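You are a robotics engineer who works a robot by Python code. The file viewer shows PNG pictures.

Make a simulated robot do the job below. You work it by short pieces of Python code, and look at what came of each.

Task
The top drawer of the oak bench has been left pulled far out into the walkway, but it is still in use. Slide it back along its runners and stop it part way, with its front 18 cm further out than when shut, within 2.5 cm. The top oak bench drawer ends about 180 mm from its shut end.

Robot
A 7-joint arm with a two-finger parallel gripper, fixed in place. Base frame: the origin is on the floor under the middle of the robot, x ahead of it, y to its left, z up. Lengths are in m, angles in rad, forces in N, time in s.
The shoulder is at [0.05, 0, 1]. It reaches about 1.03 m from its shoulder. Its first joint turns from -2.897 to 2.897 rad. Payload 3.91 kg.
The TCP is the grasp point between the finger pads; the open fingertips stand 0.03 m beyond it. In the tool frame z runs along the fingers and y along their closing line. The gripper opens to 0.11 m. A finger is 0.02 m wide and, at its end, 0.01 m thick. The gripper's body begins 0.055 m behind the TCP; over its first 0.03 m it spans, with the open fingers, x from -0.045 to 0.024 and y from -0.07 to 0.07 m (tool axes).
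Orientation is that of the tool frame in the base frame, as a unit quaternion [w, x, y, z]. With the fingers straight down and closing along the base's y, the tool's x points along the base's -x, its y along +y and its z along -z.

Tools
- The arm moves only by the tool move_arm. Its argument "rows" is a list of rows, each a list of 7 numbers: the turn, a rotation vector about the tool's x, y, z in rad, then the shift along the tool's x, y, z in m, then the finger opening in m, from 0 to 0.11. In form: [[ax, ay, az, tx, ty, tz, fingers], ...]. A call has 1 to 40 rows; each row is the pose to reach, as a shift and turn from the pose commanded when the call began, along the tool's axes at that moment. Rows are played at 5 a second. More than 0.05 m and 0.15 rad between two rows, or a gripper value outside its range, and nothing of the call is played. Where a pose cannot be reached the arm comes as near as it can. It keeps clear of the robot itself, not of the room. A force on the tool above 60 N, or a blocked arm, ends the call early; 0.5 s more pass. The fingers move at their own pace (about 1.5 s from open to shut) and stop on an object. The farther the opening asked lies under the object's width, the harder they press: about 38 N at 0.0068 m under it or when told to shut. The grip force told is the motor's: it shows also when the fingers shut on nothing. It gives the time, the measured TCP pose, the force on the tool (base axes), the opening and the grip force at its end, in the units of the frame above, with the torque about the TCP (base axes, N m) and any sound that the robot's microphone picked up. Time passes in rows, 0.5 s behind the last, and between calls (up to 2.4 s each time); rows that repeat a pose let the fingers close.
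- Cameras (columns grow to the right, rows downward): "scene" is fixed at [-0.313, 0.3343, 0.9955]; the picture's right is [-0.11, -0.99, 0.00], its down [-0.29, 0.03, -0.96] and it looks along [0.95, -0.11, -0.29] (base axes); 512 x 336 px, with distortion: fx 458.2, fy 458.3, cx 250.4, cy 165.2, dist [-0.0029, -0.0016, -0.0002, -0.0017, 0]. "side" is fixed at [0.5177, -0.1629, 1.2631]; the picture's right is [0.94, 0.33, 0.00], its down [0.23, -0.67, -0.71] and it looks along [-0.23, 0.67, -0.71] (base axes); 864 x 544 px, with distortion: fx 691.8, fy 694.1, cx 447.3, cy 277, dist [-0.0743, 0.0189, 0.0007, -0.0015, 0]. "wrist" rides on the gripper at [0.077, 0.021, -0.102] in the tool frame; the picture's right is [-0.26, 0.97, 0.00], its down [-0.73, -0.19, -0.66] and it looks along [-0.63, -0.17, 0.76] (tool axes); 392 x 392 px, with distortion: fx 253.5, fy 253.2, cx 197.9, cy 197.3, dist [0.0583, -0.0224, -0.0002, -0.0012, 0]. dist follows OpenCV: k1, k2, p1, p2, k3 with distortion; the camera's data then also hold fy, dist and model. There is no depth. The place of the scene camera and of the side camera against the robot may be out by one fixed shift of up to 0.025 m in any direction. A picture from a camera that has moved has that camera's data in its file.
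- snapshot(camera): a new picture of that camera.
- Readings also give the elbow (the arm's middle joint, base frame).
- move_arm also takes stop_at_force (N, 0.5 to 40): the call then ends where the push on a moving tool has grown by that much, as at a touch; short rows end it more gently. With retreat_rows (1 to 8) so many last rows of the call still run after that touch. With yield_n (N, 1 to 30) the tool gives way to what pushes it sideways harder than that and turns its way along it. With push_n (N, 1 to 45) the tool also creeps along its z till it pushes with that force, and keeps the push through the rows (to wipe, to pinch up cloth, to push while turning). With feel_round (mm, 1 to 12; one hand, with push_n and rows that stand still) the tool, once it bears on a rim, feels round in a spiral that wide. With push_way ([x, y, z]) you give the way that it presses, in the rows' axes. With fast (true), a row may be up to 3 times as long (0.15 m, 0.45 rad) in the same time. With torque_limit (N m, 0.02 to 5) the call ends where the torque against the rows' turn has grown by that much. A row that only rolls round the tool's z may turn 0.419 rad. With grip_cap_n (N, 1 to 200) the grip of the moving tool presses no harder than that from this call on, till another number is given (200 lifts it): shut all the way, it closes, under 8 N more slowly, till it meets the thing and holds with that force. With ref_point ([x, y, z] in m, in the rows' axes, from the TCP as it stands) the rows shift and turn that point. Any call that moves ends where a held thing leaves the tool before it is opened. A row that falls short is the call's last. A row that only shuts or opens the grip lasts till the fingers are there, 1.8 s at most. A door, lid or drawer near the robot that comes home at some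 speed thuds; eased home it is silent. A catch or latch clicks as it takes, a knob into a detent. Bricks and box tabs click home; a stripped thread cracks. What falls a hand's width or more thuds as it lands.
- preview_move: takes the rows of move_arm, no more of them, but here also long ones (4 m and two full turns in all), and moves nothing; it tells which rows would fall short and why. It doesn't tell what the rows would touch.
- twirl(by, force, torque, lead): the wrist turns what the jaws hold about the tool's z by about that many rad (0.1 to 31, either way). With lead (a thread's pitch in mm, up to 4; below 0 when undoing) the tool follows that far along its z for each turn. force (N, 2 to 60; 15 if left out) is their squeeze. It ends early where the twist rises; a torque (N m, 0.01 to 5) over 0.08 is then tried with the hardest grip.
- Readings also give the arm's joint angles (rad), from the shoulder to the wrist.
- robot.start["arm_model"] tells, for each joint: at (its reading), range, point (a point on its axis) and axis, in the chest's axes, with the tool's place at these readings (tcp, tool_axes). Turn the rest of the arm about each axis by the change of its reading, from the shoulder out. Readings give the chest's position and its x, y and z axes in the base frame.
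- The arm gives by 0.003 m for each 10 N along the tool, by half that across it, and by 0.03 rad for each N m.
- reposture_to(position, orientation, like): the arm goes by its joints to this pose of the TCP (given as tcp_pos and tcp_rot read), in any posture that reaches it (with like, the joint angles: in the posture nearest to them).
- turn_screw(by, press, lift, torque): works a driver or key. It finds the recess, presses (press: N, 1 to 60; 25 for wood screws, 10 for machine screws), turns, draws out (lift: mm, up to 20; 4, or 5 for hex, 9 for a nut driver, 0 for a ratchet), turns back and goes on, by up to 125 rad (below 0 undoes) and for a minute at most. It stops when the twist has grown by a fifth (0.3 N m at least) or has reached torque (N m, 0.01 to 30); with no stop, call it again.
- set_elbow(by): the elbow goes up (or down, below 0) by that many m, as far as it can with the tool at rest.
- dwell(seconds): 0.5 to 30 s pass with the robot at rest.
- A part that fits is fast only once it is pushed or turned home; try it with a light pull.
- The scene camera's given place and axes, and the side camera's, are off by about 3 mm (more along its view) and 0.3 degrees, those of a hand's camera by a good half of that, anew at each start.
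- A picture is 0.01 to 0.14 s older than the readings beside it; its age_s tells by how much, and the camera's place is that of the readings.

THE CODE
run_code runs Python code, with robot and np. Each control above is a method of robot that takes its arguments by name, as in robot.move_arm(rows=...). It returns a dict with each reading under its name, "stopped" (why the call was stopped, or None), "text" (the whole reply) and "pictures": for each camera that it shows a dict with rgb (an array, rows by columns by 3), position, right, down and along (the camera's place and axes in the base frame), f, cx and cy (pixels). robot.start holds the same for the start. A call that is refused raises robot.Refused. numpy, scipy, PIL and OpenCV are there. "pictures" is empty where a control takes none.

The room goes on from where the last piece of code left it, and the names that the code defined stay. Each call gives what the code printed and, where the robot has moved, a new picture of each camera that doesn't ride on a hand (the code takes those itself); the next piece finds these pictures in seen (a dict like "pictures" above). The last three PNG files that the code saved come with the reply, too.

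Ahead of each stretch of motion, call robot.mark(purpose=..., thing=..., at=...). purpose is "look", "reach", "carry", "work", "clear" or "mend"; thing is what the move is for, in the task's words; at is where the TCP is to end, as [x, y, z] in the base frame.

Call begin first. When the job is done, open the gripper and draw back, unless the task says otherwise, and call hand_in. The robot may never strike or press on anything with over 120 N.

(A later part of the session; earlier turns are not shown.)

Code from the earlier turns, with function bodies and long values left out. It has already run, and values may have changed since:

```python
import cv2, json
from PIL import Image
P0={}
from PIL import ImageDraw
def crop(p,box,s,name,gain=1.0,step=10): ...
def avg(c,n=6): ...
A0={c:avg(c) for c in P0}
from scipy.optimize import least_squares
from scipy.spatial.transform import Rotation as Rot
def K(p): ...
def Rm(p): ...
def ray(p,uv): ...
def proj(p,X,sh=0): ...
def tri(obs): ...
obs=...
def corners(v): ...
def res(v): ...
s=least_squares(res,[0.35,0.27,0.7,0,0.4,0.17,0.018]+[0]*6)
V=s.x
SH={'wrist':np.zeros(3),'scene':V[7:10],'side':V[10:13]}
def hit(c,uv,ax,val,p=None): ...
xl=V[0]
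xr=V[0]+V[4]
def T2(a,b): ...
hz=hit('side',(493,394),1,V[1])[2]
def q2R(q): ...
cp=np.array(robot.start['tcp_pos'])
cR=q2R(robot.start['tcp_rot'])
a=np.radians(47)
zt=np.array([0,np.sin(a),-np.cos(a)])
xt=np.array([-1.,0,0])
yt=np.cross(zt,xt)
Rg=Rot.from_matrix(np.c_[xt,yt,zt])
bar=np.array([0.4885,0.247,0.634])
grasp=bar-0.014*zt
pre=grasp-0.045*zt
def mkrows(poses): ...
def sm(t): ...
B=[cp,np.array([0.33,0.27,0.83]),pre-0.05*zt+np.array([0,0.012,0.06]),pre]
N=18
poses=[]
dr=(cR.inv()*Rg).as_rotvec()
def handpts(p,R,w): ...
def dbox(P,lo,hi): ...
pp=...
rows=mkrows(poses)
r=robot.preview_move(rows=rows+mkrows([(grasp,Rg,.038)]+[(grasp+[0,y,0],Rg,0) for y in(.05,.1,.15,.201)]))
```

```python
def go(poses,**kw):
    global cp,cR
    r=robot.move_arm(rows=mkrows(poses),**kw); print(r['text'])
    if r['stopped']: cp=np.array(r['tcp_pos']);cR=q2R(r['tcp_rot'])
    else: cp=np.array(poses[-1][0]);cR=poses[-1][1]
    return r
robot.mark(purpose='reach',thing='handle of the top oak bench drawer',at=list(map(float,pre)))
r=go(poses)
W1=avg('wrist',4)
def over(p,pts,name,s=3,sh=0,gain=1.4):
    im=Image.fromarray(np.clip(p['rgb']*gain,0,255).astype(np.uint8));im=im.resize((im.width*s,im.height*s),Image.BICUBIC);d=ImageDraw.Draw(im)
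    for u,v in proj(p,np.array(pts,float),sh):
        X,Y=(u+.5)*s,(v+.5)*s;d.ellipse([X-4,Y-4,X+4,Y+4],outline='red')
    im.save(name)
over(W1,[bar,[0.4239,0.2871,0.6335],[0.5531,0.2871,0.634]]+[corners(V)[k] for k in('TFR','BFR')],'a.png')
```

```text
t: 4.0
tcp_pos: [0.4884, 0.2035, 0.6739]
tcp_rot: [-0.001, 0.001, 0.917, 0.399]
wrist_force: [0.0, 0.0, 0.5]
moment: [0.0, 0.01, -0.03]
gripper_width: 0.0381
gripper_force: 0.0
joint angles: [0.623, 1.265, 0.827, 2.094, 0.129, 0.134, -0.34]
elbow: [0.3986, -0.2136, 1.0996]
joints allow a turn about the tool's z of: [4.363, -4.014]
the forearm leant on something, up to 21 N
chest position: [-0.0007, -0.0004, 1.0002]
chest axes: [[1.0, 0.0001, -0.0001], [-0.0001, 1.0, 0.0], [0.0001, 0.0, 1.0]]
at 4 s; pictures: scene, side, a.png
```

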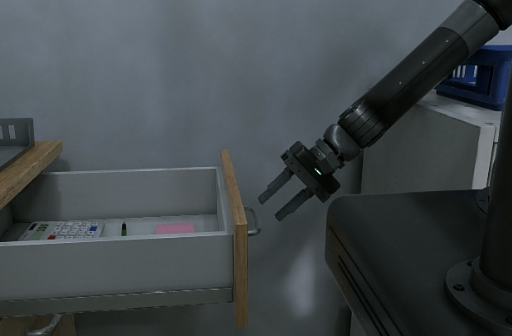

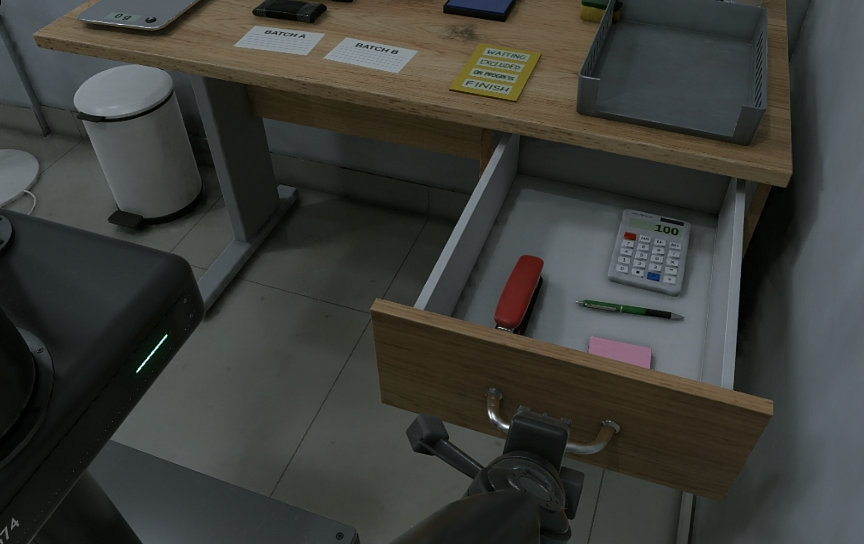

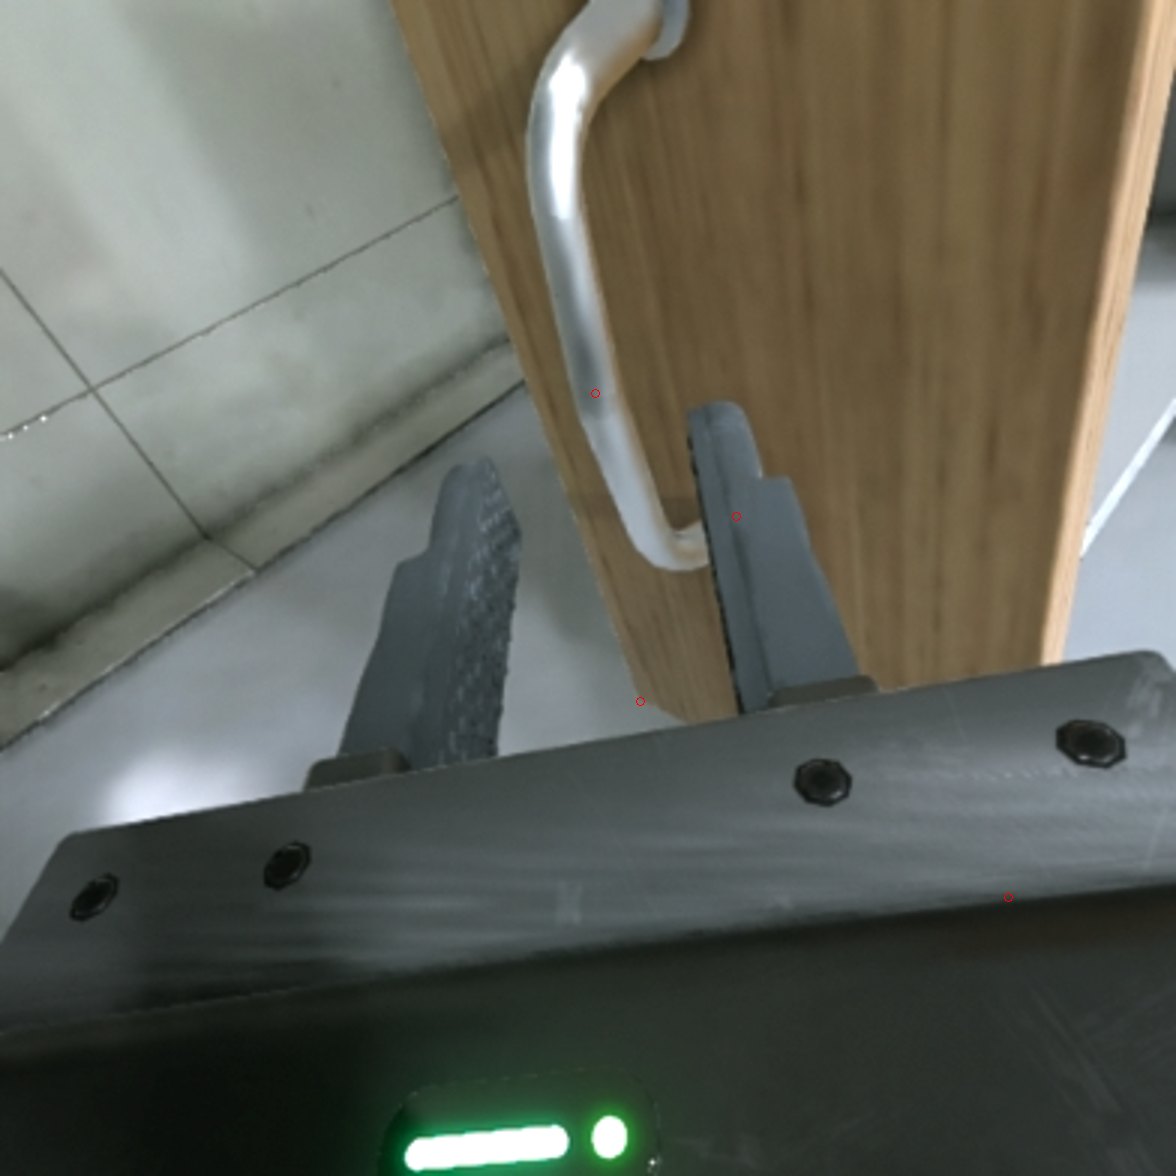

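```python
S1=avg('scene',6)
crop(A0['scene'],(360,0,512,150),7,'a.png',2.0)
crop(S1,(360,0,512,150),7,'b.png',2.0)
am=robot.start['arm_model']
def fk(q):
    pts=[np.array(x) for x in am['point']]+[np.array(am['tcp'])];ax=[np.array(x) for x in am['axis']];Rt=Rot.identity()
    for i in range(7):
        R=Rot.from_rotvec(ax[i]/np.linalg.norm(ax[i])*(q[i]-am['at'][i]))
        for j in range(i+1,8): pts[j]=pts[i]+R.apply(pts[j]-pts[i])
        for j in range(i+1,7): ax[j]=R.apply(ax[j])
        Rt=R*Rt
    return np.array(pts)+[0,0,1.0],np.array(ax),Rt*Rot.from_matrix(np.array(am['tool_axes']).T)
pts,ax,Rt=fk(r['joint angles']);print(pts,ax)
```

```text
[[ 0.05   -0.0001  0.8202]
 [ 0.05   -0.0001  1.0002]
 [ 0.1477 -0.0702  1.0382]
 [ 0.3989 -0.2148  1.101 ]
 [ 0.4537 -0.1358  1.0078]
 [ 0.4887  0.0527  0.8148]
 [ 0.4888  0.1038  0.767 ]
 [ 0.4892  0.2024  0.6747]] [[ 0.      0.0001 -1.    ]
 [ 0.5834  0.8122  0.    ]
 [ 0.7744 -0.5564  0.301 ]
 [ 0.2151  0.6791  0.7018]
 [ 0.1284  0.6928 -0.7097]
 [ 0.3379  0.6422  0.6881]
 [ 0.0027  0.7304 -0.683 ]]
at 4 s; pictures: a.png, b.png
```

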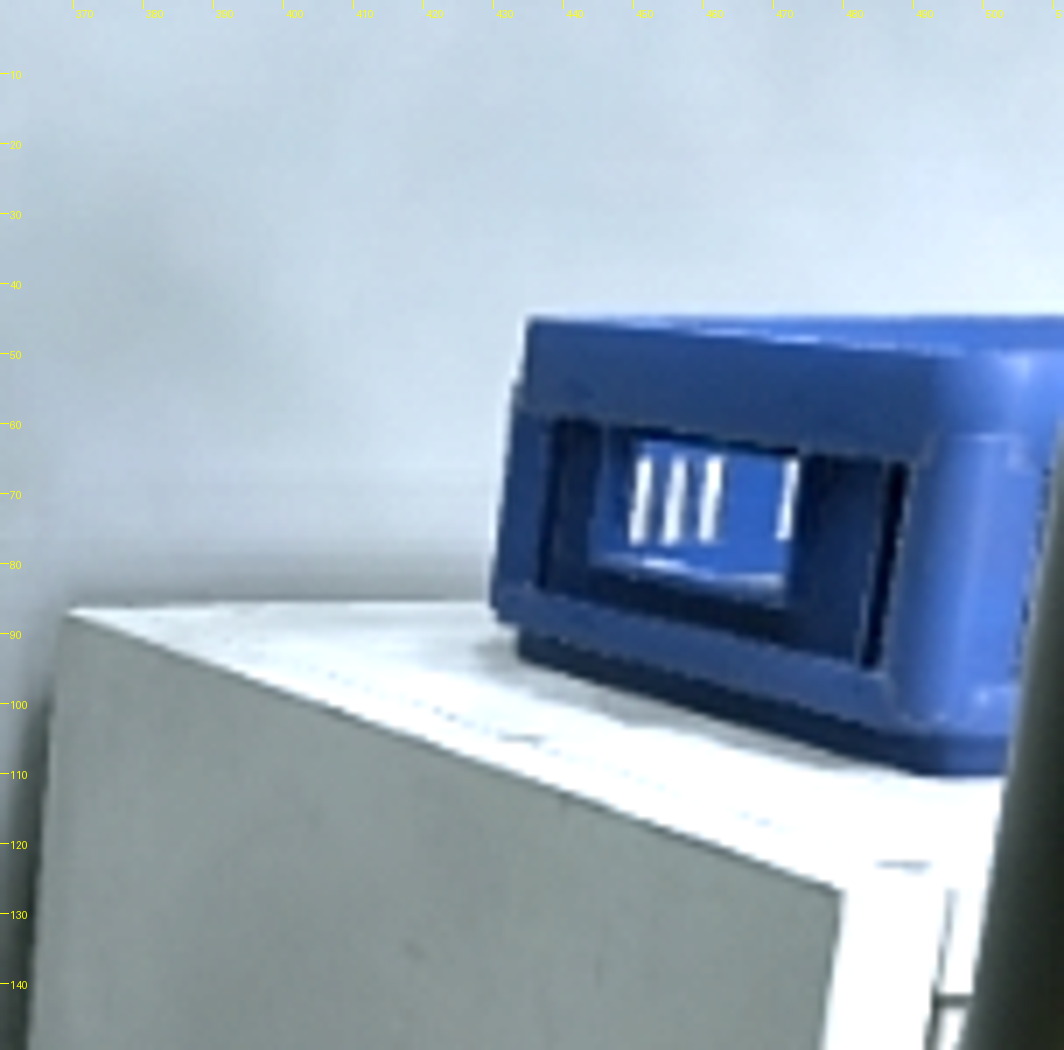

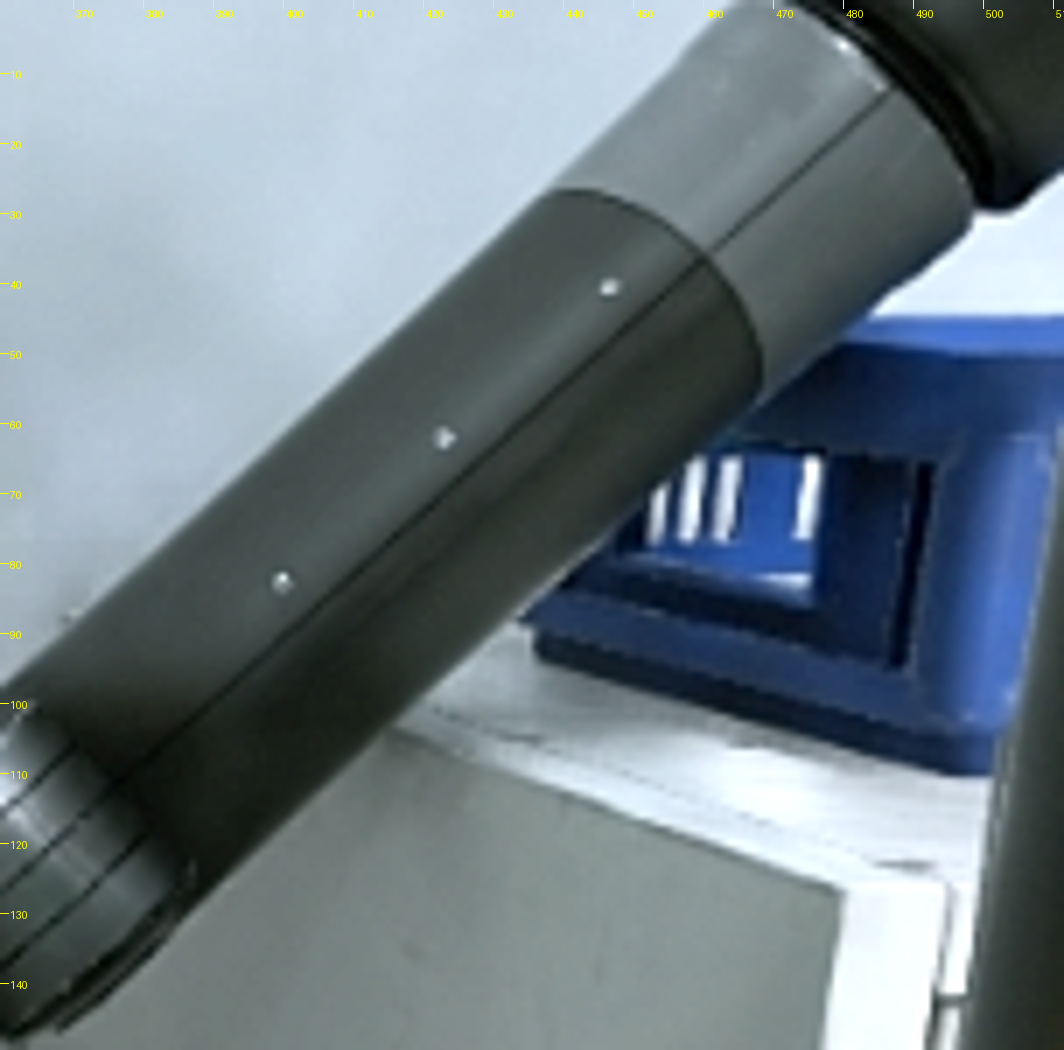

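```python
print('crate rim',hit('scene',(435,45),1,-0.15),hit('scene',(495,50),1,-0.135))
print('crate shift',hit('scene',(436.3,93),2,0.853)-hit('scene',(434,93),2,0.853),hit('scene',(488.3,94),0,0.43)-hit('scene',(484.5,94),0,0.43))
def ik(p,R,ez,q0):
    def f(q):
        P,_,Rt=fk(q);return np.r_[(P[7]-p)*10,(Rt*R.inv()).as_rotvec(),(P[3,2]-ez)*10,1e-3*(q-q0)]
    return least_squares(f,q0).x
def fore(P): return np.r_[np.linspace(P[3],P[4],10),np.linspace(P[4],P[5],20)]
q=np.array(r['joint angles'])
for dz in np.arange(0,0.13,0.015):
    q=ik(pre,Rg,1.101+dz,q);P,_,_=fk(q)
    print(round(dz,3),q,P[3],'axis-crate %.3f axis-cabinet %.3f'%(dbox(fore(P),[.39,-.45,.85],[.64,-.14,.955]),dbox(fore(P),[.29,-.6,0],[.74,-.05,.853])))
```

```text
crate rim [ 0.6374 -0.15    0.9501] [ 0.4114 -0.135   0.9509]
crate shift [-0.0005 -0.0049  0.    ] [ 0.     -0.007  -0.0001]
0.0 [ 0.6182  1.2649  0.8245  2.0931  0.1551  0.135  -0.3687] [ 0.3999 -0.2132  1.101 ] axis-crate 0.041 axis-cabinet 0.047
0.015 [ 0.5771  1.2248  0.7763  2.0931  0.5605  0.1558 -0.7471] [ 0.4044 -0.1976  1.116 ] axis-crate 0.055 axis-cabinet 0.053
0.03 [ 0.5303  1.1842  0.722   2.093   0.8594  0.1968 -1.0169] [ 0.4086 -0.1799  1.131 ] axis-crate 0.069 axis-cabinet 0.059
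0.045 [ 0.4759  1.1428  0.6597  2.093   1.0647  0.2525 -1.1907] [ 0.4124 -0.1595  1.146 ] axis-crate 0.084 axis-cabinet 0.065
0.06 [ 0.4108  1.1007  0.5861  2.093   1.2118  0.321  -1.3022] [ 0.4158 -0.1355  1.161 ] axis-crate 0.101 axis-cabinet 0.072
0.075 [ 0.3294  1.0576  0.4951  2.0929  1.3264  0.4043 -1.3752] [ 0.4186 -0.1062  1.176 ] axis-crate 0.119 axis-cabinet 0.079
0.09 [ 0.2188  1.0135  0.3728  2.0929  1.4273  0.5116 -1.4227] [ 0.4202 -0.0676  1.191 ] axis-crate 0.141 axis-cabinet 0.087
0.105 [ 0.0179  0.9681  0.1528  2.0929  1.5461  0.6924 -1.4495] [ 0.4183 -0.0007  1.206 ] axis-crate 0.174 axis-cabinet 0.098
0.12 [-0.137   0.9354 -0.0001  2.1094  1.6254  0.7677 -1.4443] [0.4082 0.0493 1.2176] axis-crate 0.198 axis-cabinet 0.110
at 4 s; pictures: none, as the robot has not moved
```

```python
robot.mark(purpose='mend',thing='forearm clear of the blue crate',at=list(map(float,pre)))
r=robot.set_elbow(by=0.08);print(r['text'])
P,_,_=fk(r['joint angles']);print('axis-crate %.3f axis-cabinet %.3f'%(dbox(fore(P),[.39,-.45,.85],[.64,-.14,.955]),dbox(fore(P),[.29,-.6,0],[.74,-.05,.853])))
W2=avg('wrist',4)
over(W2,[bar,[0.4239,0.2871,0.6335],[0.5531,0.2871,0.634]]+[corners(V)[k] for k in('TFR','BFR')],'a.png',2)
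```

```text
t: 5.8
tcp_pos: [0.4886, 0.2035, 0.6738]
tcp_rot: [0.0, 0.002, 0.917, 0.399]
wrist_force: [0.2, -0.3, -0.1]
moment: [0.0, -0.02, 0.04]
gripper_width: 0.0381
gripper_force: 0.0
joint angles: [0.337, 1.059, 0.501, 2.094, 1.323, 0.4, -1.372]
elbow: [0.4179, -0.1079, 1.175]
chest position: [-0.0007, -0.0004, 1.0002]
chest axes: [[1.0, 0.0001, -0.0001], [-0.0001, 1.0, 0.0], [0.0001, 0.0, 1.0]]
axis-crate 0.117 axis-cabinet 0.078
at 6 s; pictures: scene, side, a.png
```

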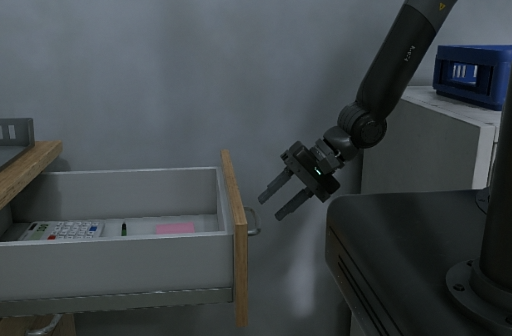

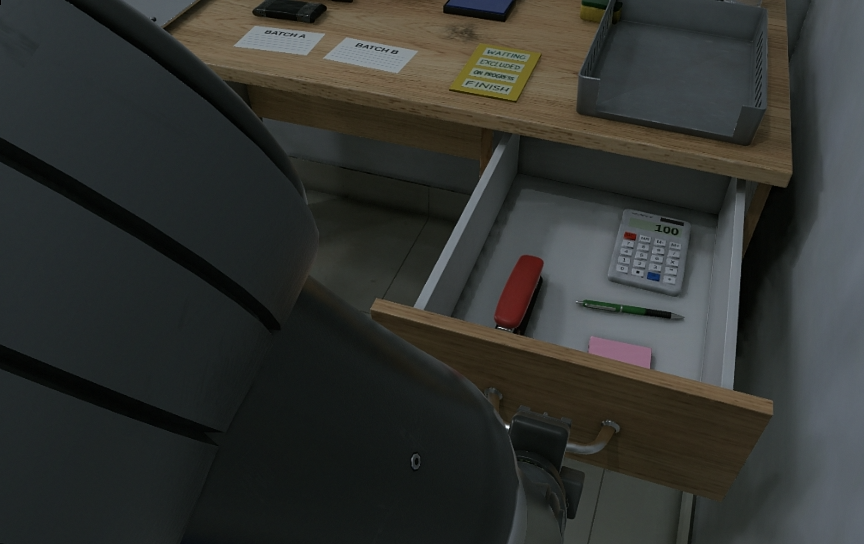

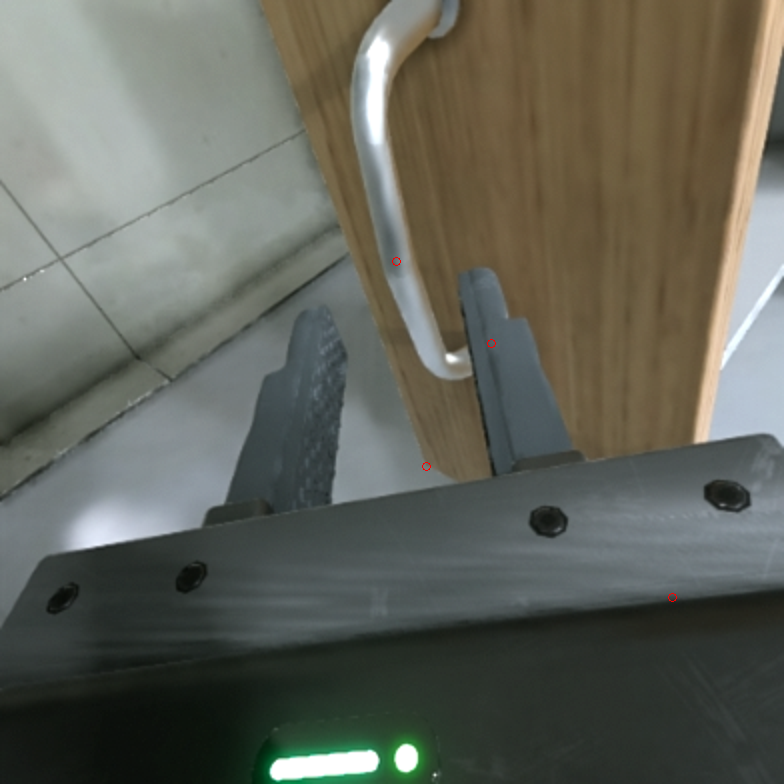

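```python
robot.mark(purpose='reach',thing='handle of the top oak bench drawer',at=list(map(float,grasp)))
poses=[(pre+(grasp-pre)*sm(i/5),Rg,0.038) for i in range(1,6)]+[(grasp,Rg,0.0)]
r=go(poses)
W3=avg('wrist',3);over(W3,[bar],'a.png',2)
```

```text
t: 8.3
tcp_pos: [0.4899, 0.2373, 0.6431]
tcp_rot: [0.001, -0.001, 0.917, 0.4]
wrist_force: [0.1, 2.4, 3.2]
moment: [-0.01, 0.0, 0.09]
gripper_width: 0.0112
gripper_force: 38.4
joint angles: [0.314, 1.168, 0.555, 2.039, 1.405, 0.319, -1.47]
elbow: [0.437, -0.1011, 1.1338]
joints allow a turn about the tool's z of: [4.363, -4.014]
chest position: [-0.0008, -0.0004, 1.0002]
chest axes: [[1.0, 0.0001, 0.0], [-0.0001, 1.0, 0.0], [0.0, 0.0, 1.0]]
at 8 s; pictures: scene, side, a.png
```

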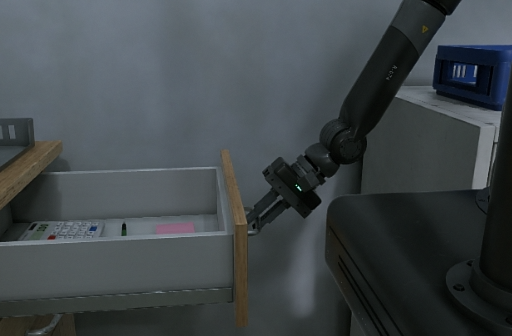

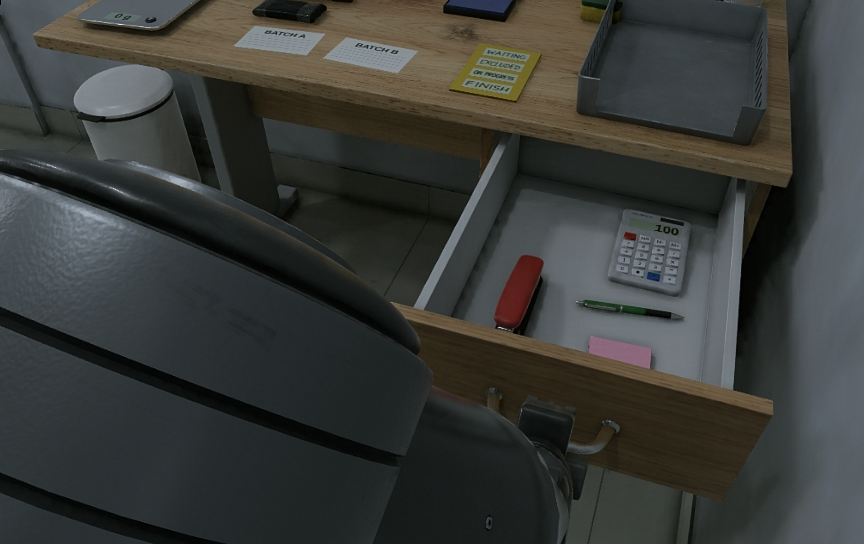

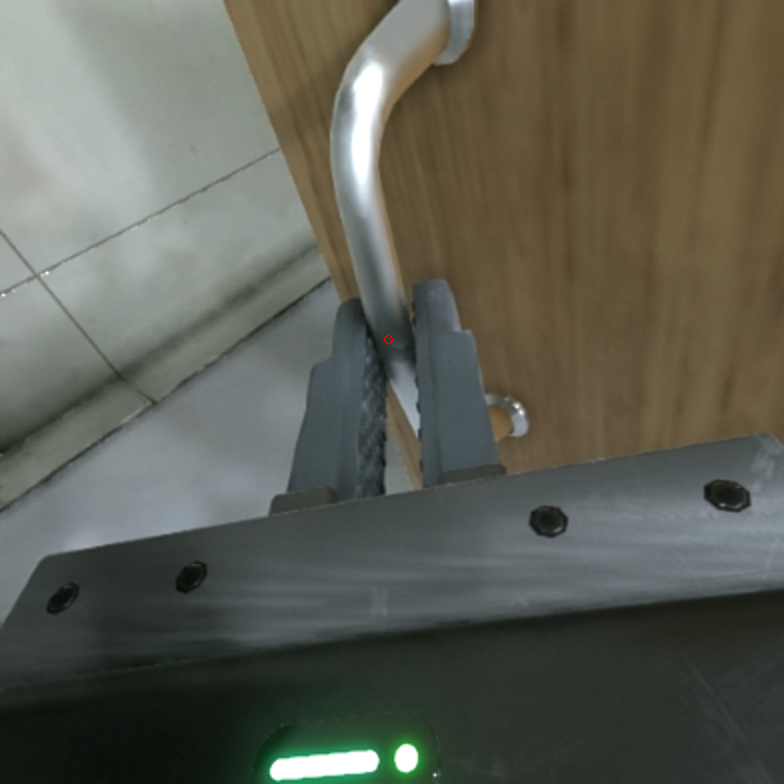

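```python
end=grasp+np.array([0,0.201,0])
robot.mark(purpose='work',thing='top oak bench drawer',at=list(map(float,end)))
N=18
r=go([(grasp+(end-grasp)*sm(i/N),Rg,0.0) for i in range(1,N+1)])
W4=avg('wrist',3);over(W4,[bar+[0,.201,0]],'a.png',2)
C=[c+[0,.201,0] for c in corners(V).values()]
over(avg('scene',3),C,'b.png',3,SH['scene'],1.8)
over(avg('side',3),C,'c.png',2,SH['side'],1.8)
```

```text
t: 12.1
tcp_pos: [0.4901, 0.433, 0.6446]
tcp_rot: [0.001, -0.003, 0.918, 0.398]
wrist_force: [-3.2, -10.3, 3.3]
moment: [0.07, -0.12, 0.04]
gripper_width: 0.0112
gripper_force: 38.1
joint angles: [-0.031, 1.257, 0.667, 1.822, 1.901, 0.175, -1.689]
elbow: [0.4557, 0.036, 1.1022]
joints allow a turn about the tool's z of: [5.76, -1.745]
chest position: [-0.0008, -0.0005, 1.0002]
chest axes: [[1.0, 0.0001, 0.0], [-0.0001, 1.0, 0.0001], [0.0, -0.0001, 1.0]]
at 12 s; pictures: scene, side, a.png, b.png, c.png
```

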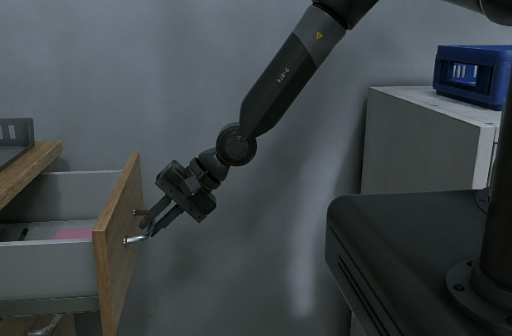

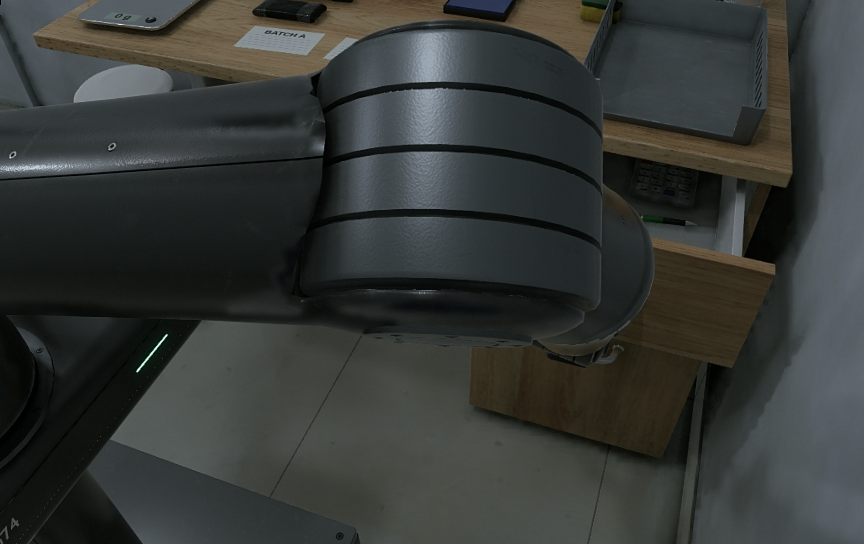

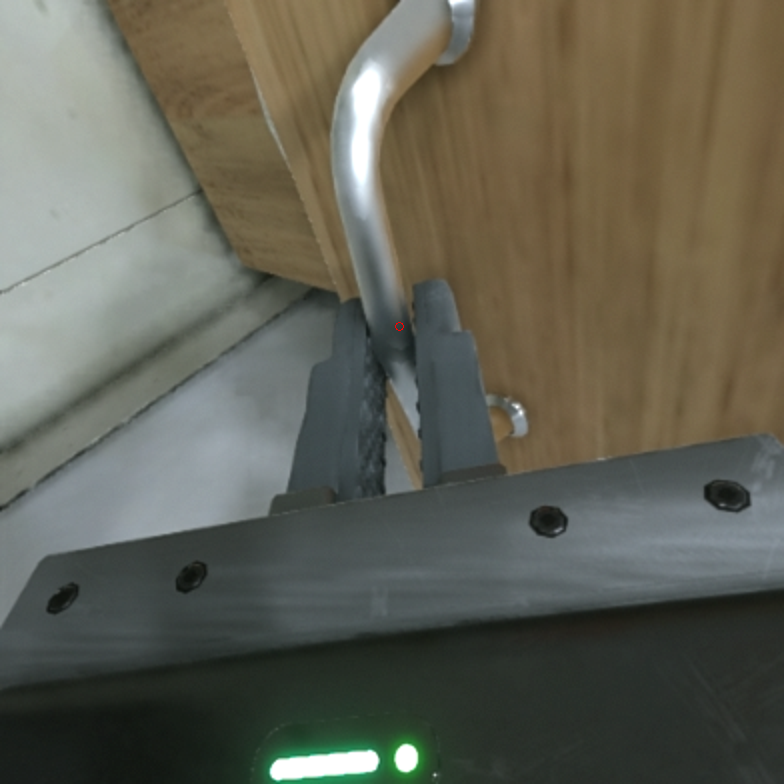

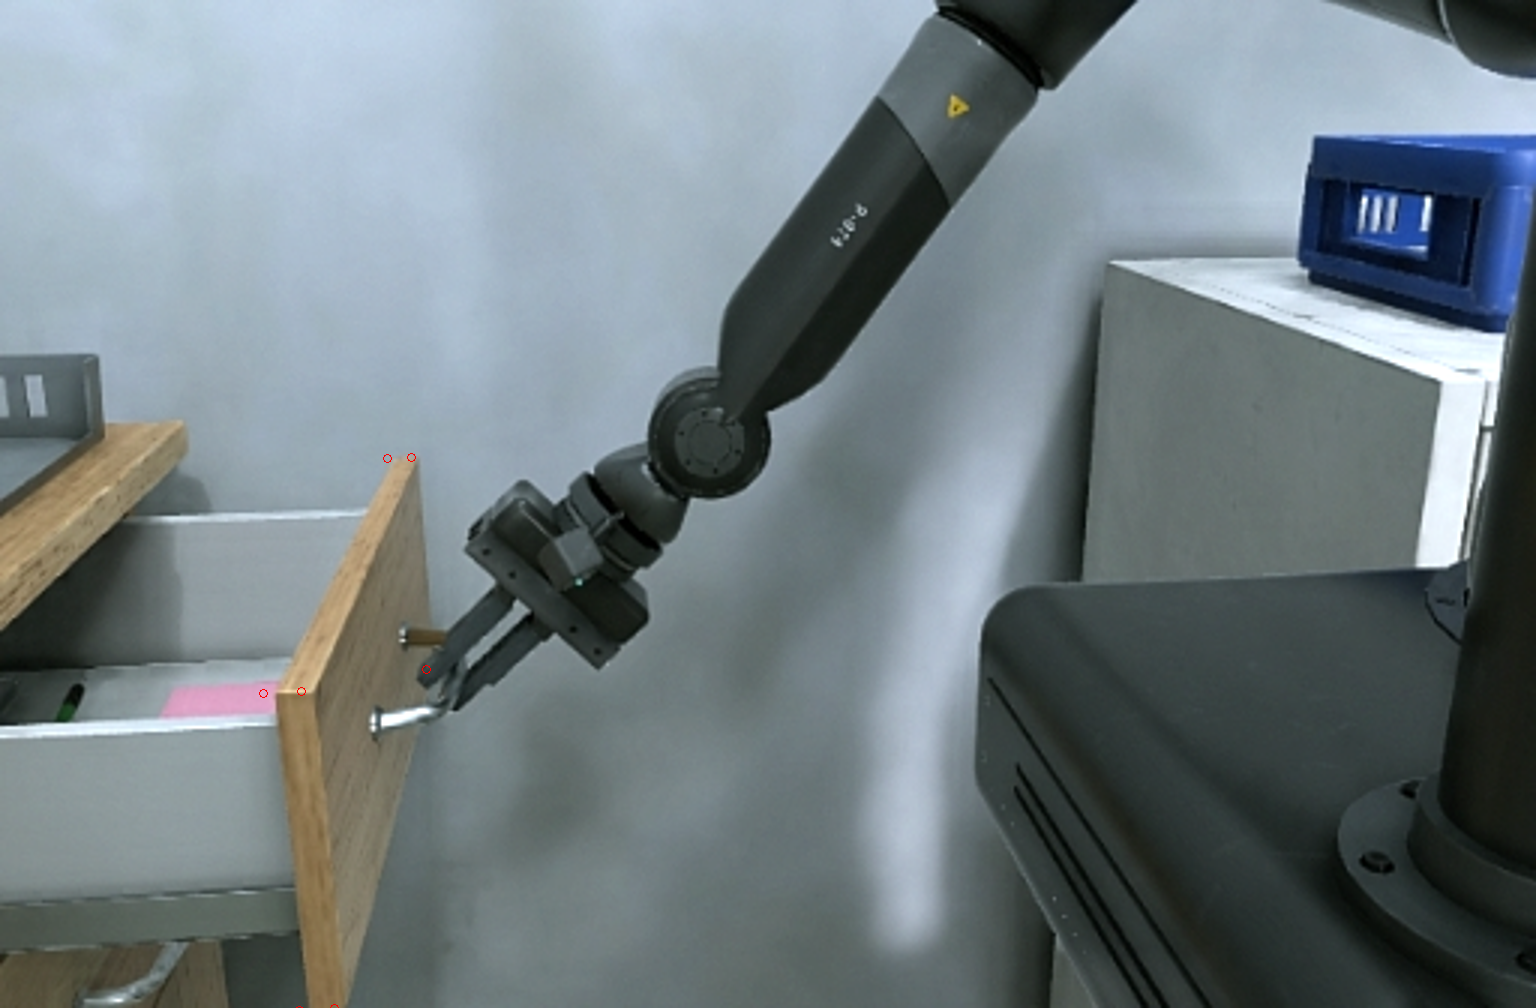

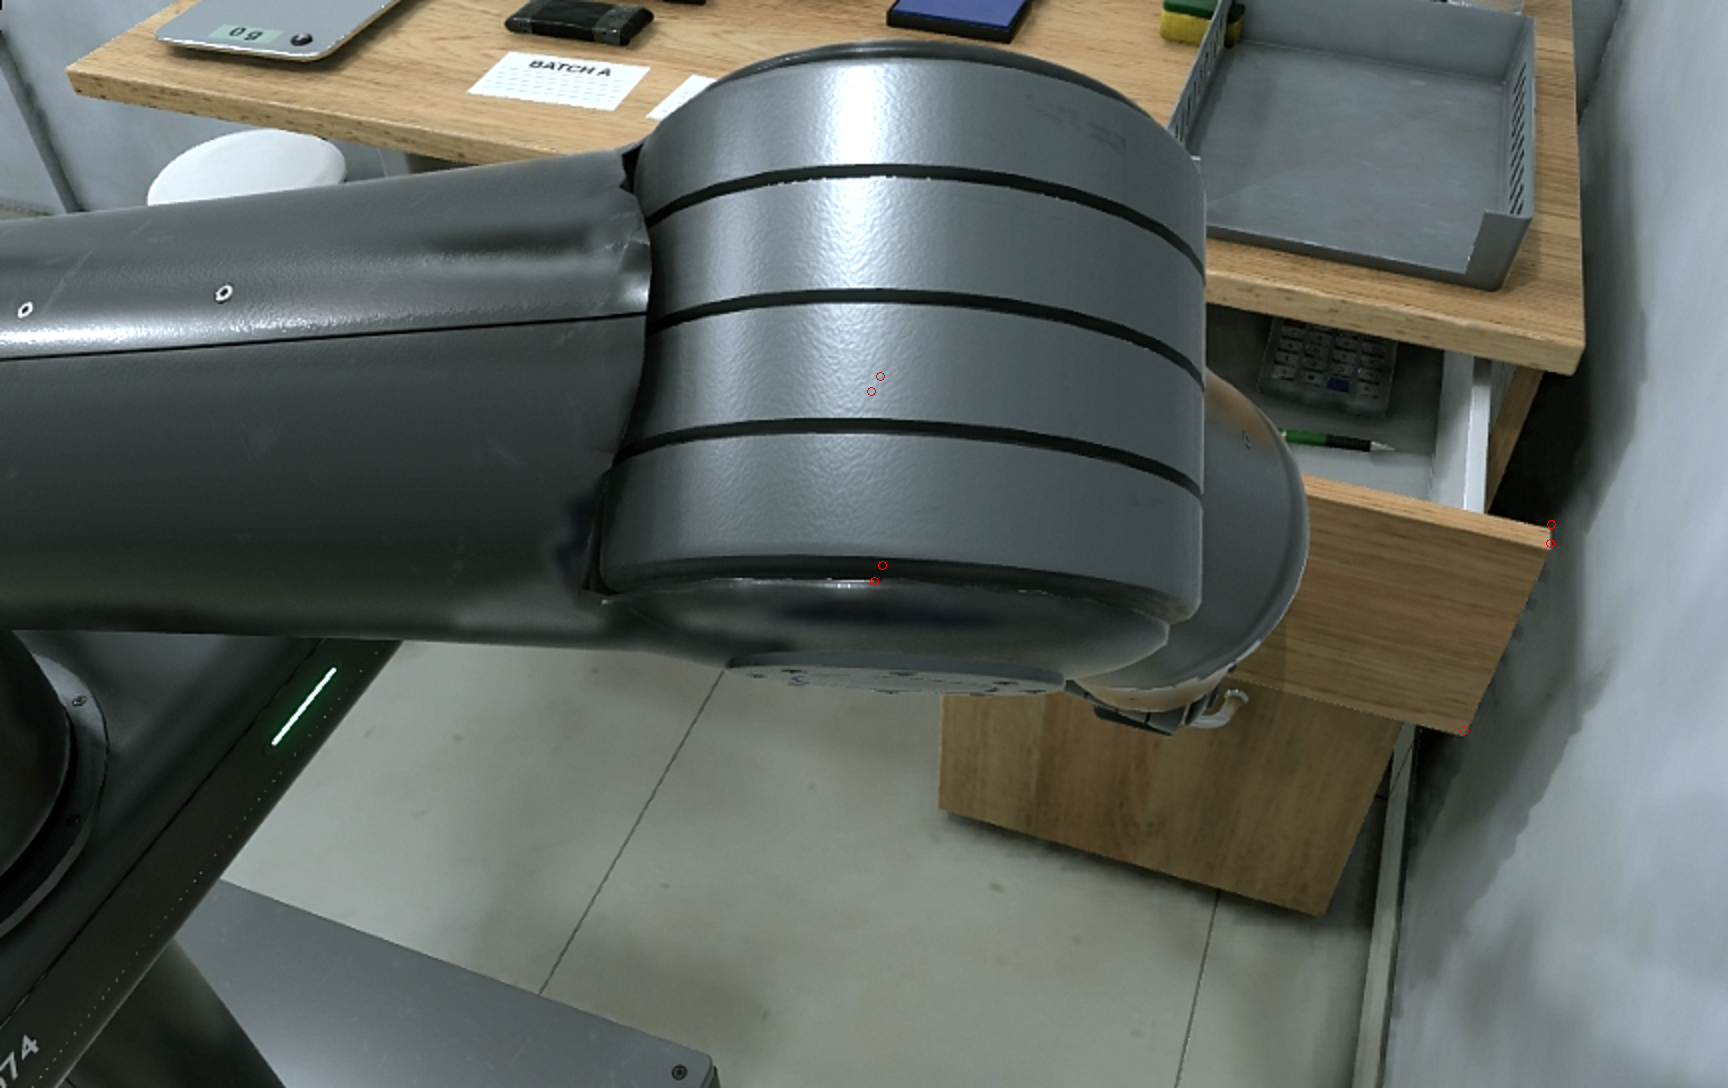

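```python
f1=hit('scene',(104.2,230),0,xl);f2=hit('side',(775,274.5),2,V[2])
low=tri([(P0['wrist']['position'],ray(P0['wrist'],(296.3,16.2))),(P0['side']['position']+SH['side'],ray(P0['side'],(469.5,403.5)))])
print(f1,f2,'lower front corner',low,'out',0.668-f1[1],0.668-f2[1])
assert abs(0.668-f1[1]-0.18)<0.012 and abs(low[0][1]-0.668)<0.01
rel=np.array([0.489,0.433,0.644]); back=rel-0.10*zt+np.array([0,0,0.02])
robot.mark(purpose='clear',thing='top oak bench drawer',at=list(map(float,back)))
poses=[(rel,Rg,0.036)]
for i in range(1,9):
    t=sm(i/8);u=max(0,(t-0.35)/0.65)
    poses.append((rel-0.10*t*zt+np.array([0,0,0.02*u*u]),Rg,0.036+0.044*u))
poses.insert(1,(rel,Rg,0.036));poses.insert(1,(rel,Rg,0.036));poses.insert(1,(rel,Rg,0.036))
r=go(poses)
S5=avg('scene',4);D5=avg('side',4)
crop(S5,(70,135,190,260),8,'a.png',1.8);crop(D5,(700,230,800,380),7,'b.png',1.8)
```

```text
[0.2849 0.4825 0.7216] [0.692  0.4829 0.7217] lower front corner (array([0.2858, 0.6703, 0.0245]), [np.float64(0.0017995964368469936), np.float64(0.0017995964368470745)]) out 0.18549852970916147 0.18507433424582842
t: 14.9
tcp_pos: [0.4889, 0.3597, 0.7331]
tcp_rot: [0.002, -0.001, 0.916, 0.4]
wrist_force: [-0.2, 0.4, -0.3]
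moment: [0.01, -0.02, -0.03]
gripper_width: 0.0797
gripper_force: 0.2
joint angles: [0.361, 1.258, 1.0, 2.023, 1.768, -0.108, -1.721]
elbow: [0.4417, -0.1122, 1.1091]
joints allow a turn about the tool's z of: [5.76, -1.222]
chest position: [-0.0007, -0.0004, 1.0002]
chest axes: [[1.0, 0.0001, -0.0001], [-0.0001, 1.0, 0.0], [0.0001, 0.0, 1.0]]
at 15 s; pictures: scene, side, a.png, b.png
```

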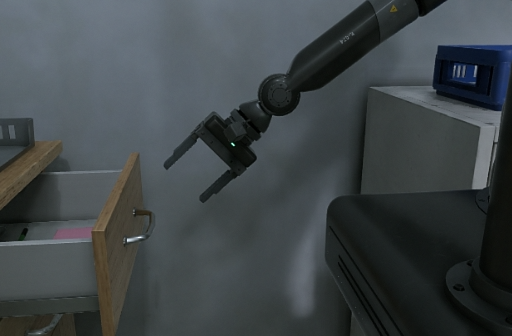

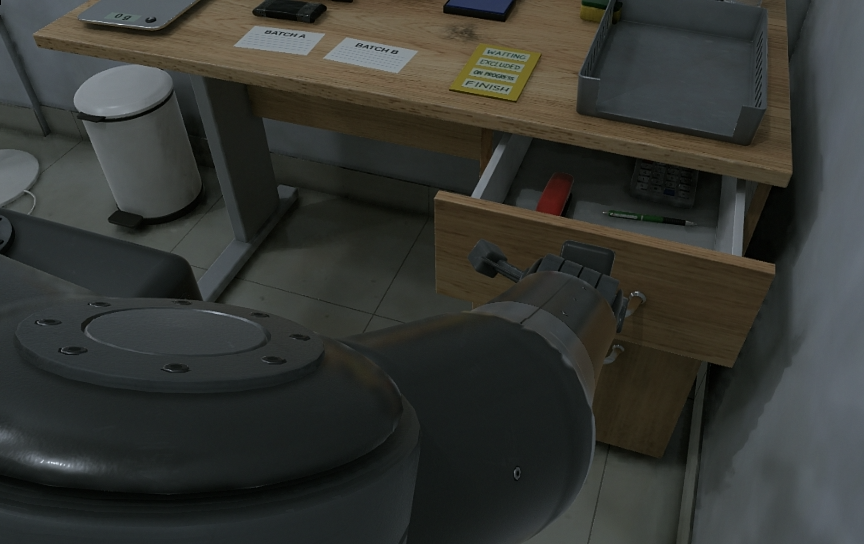

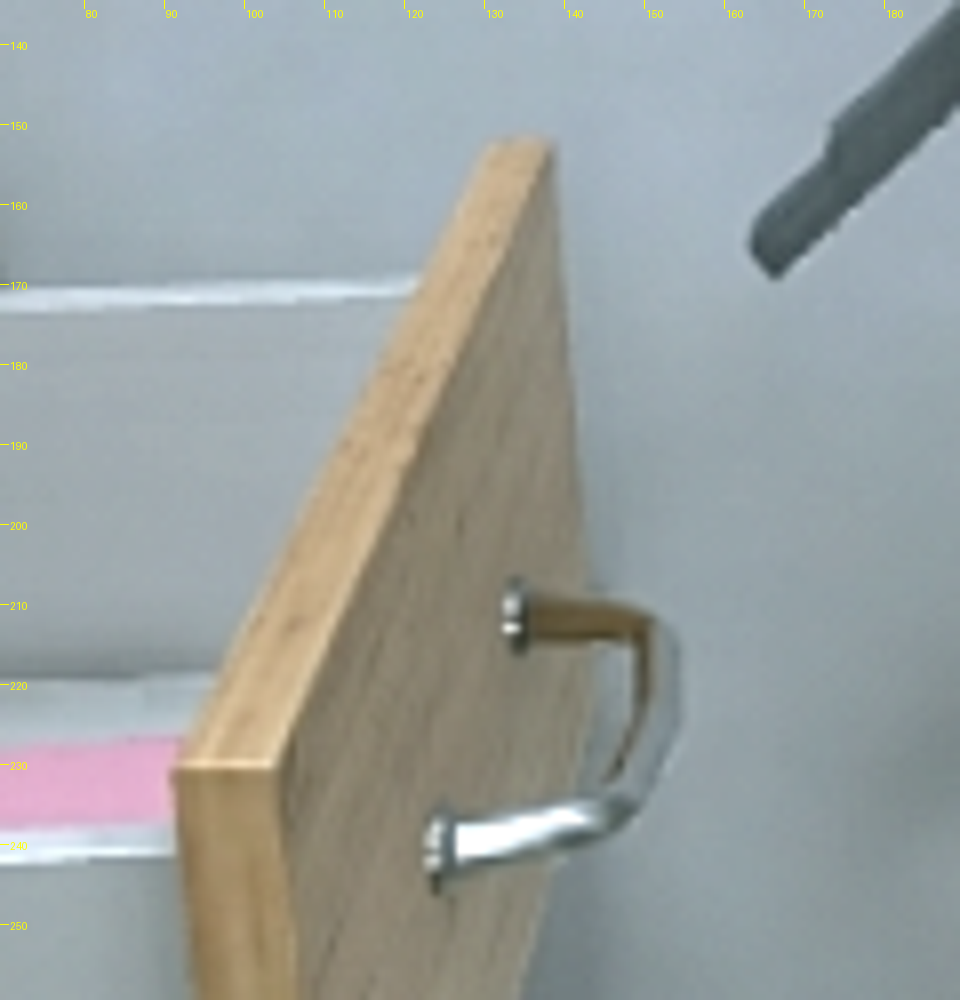

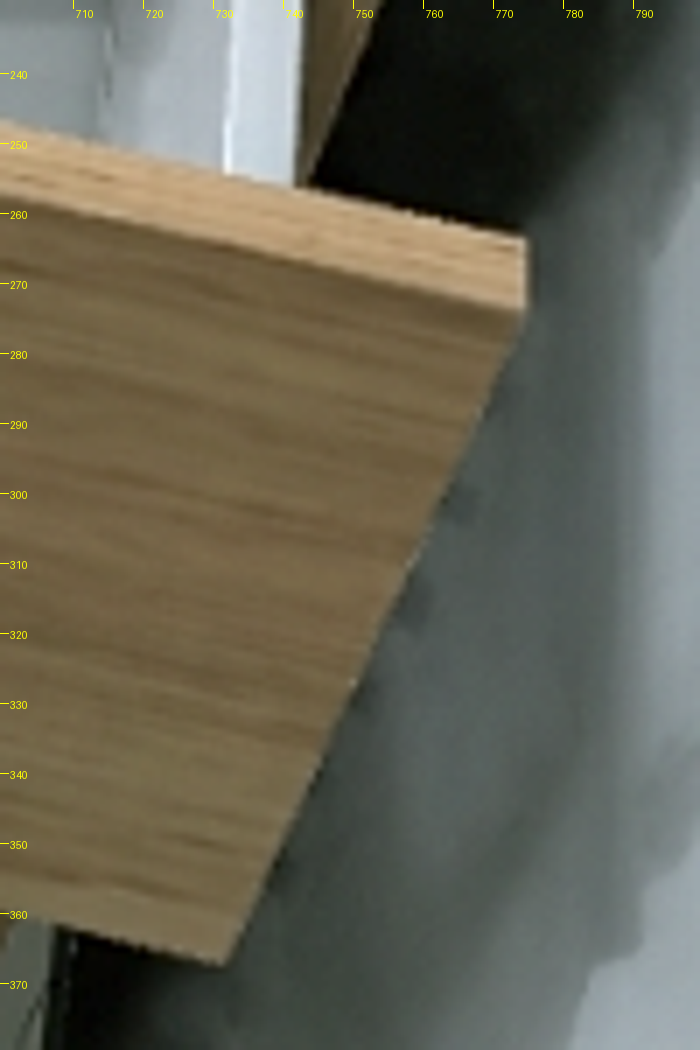

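Request:
hand_in()

```text
Handed in.
```

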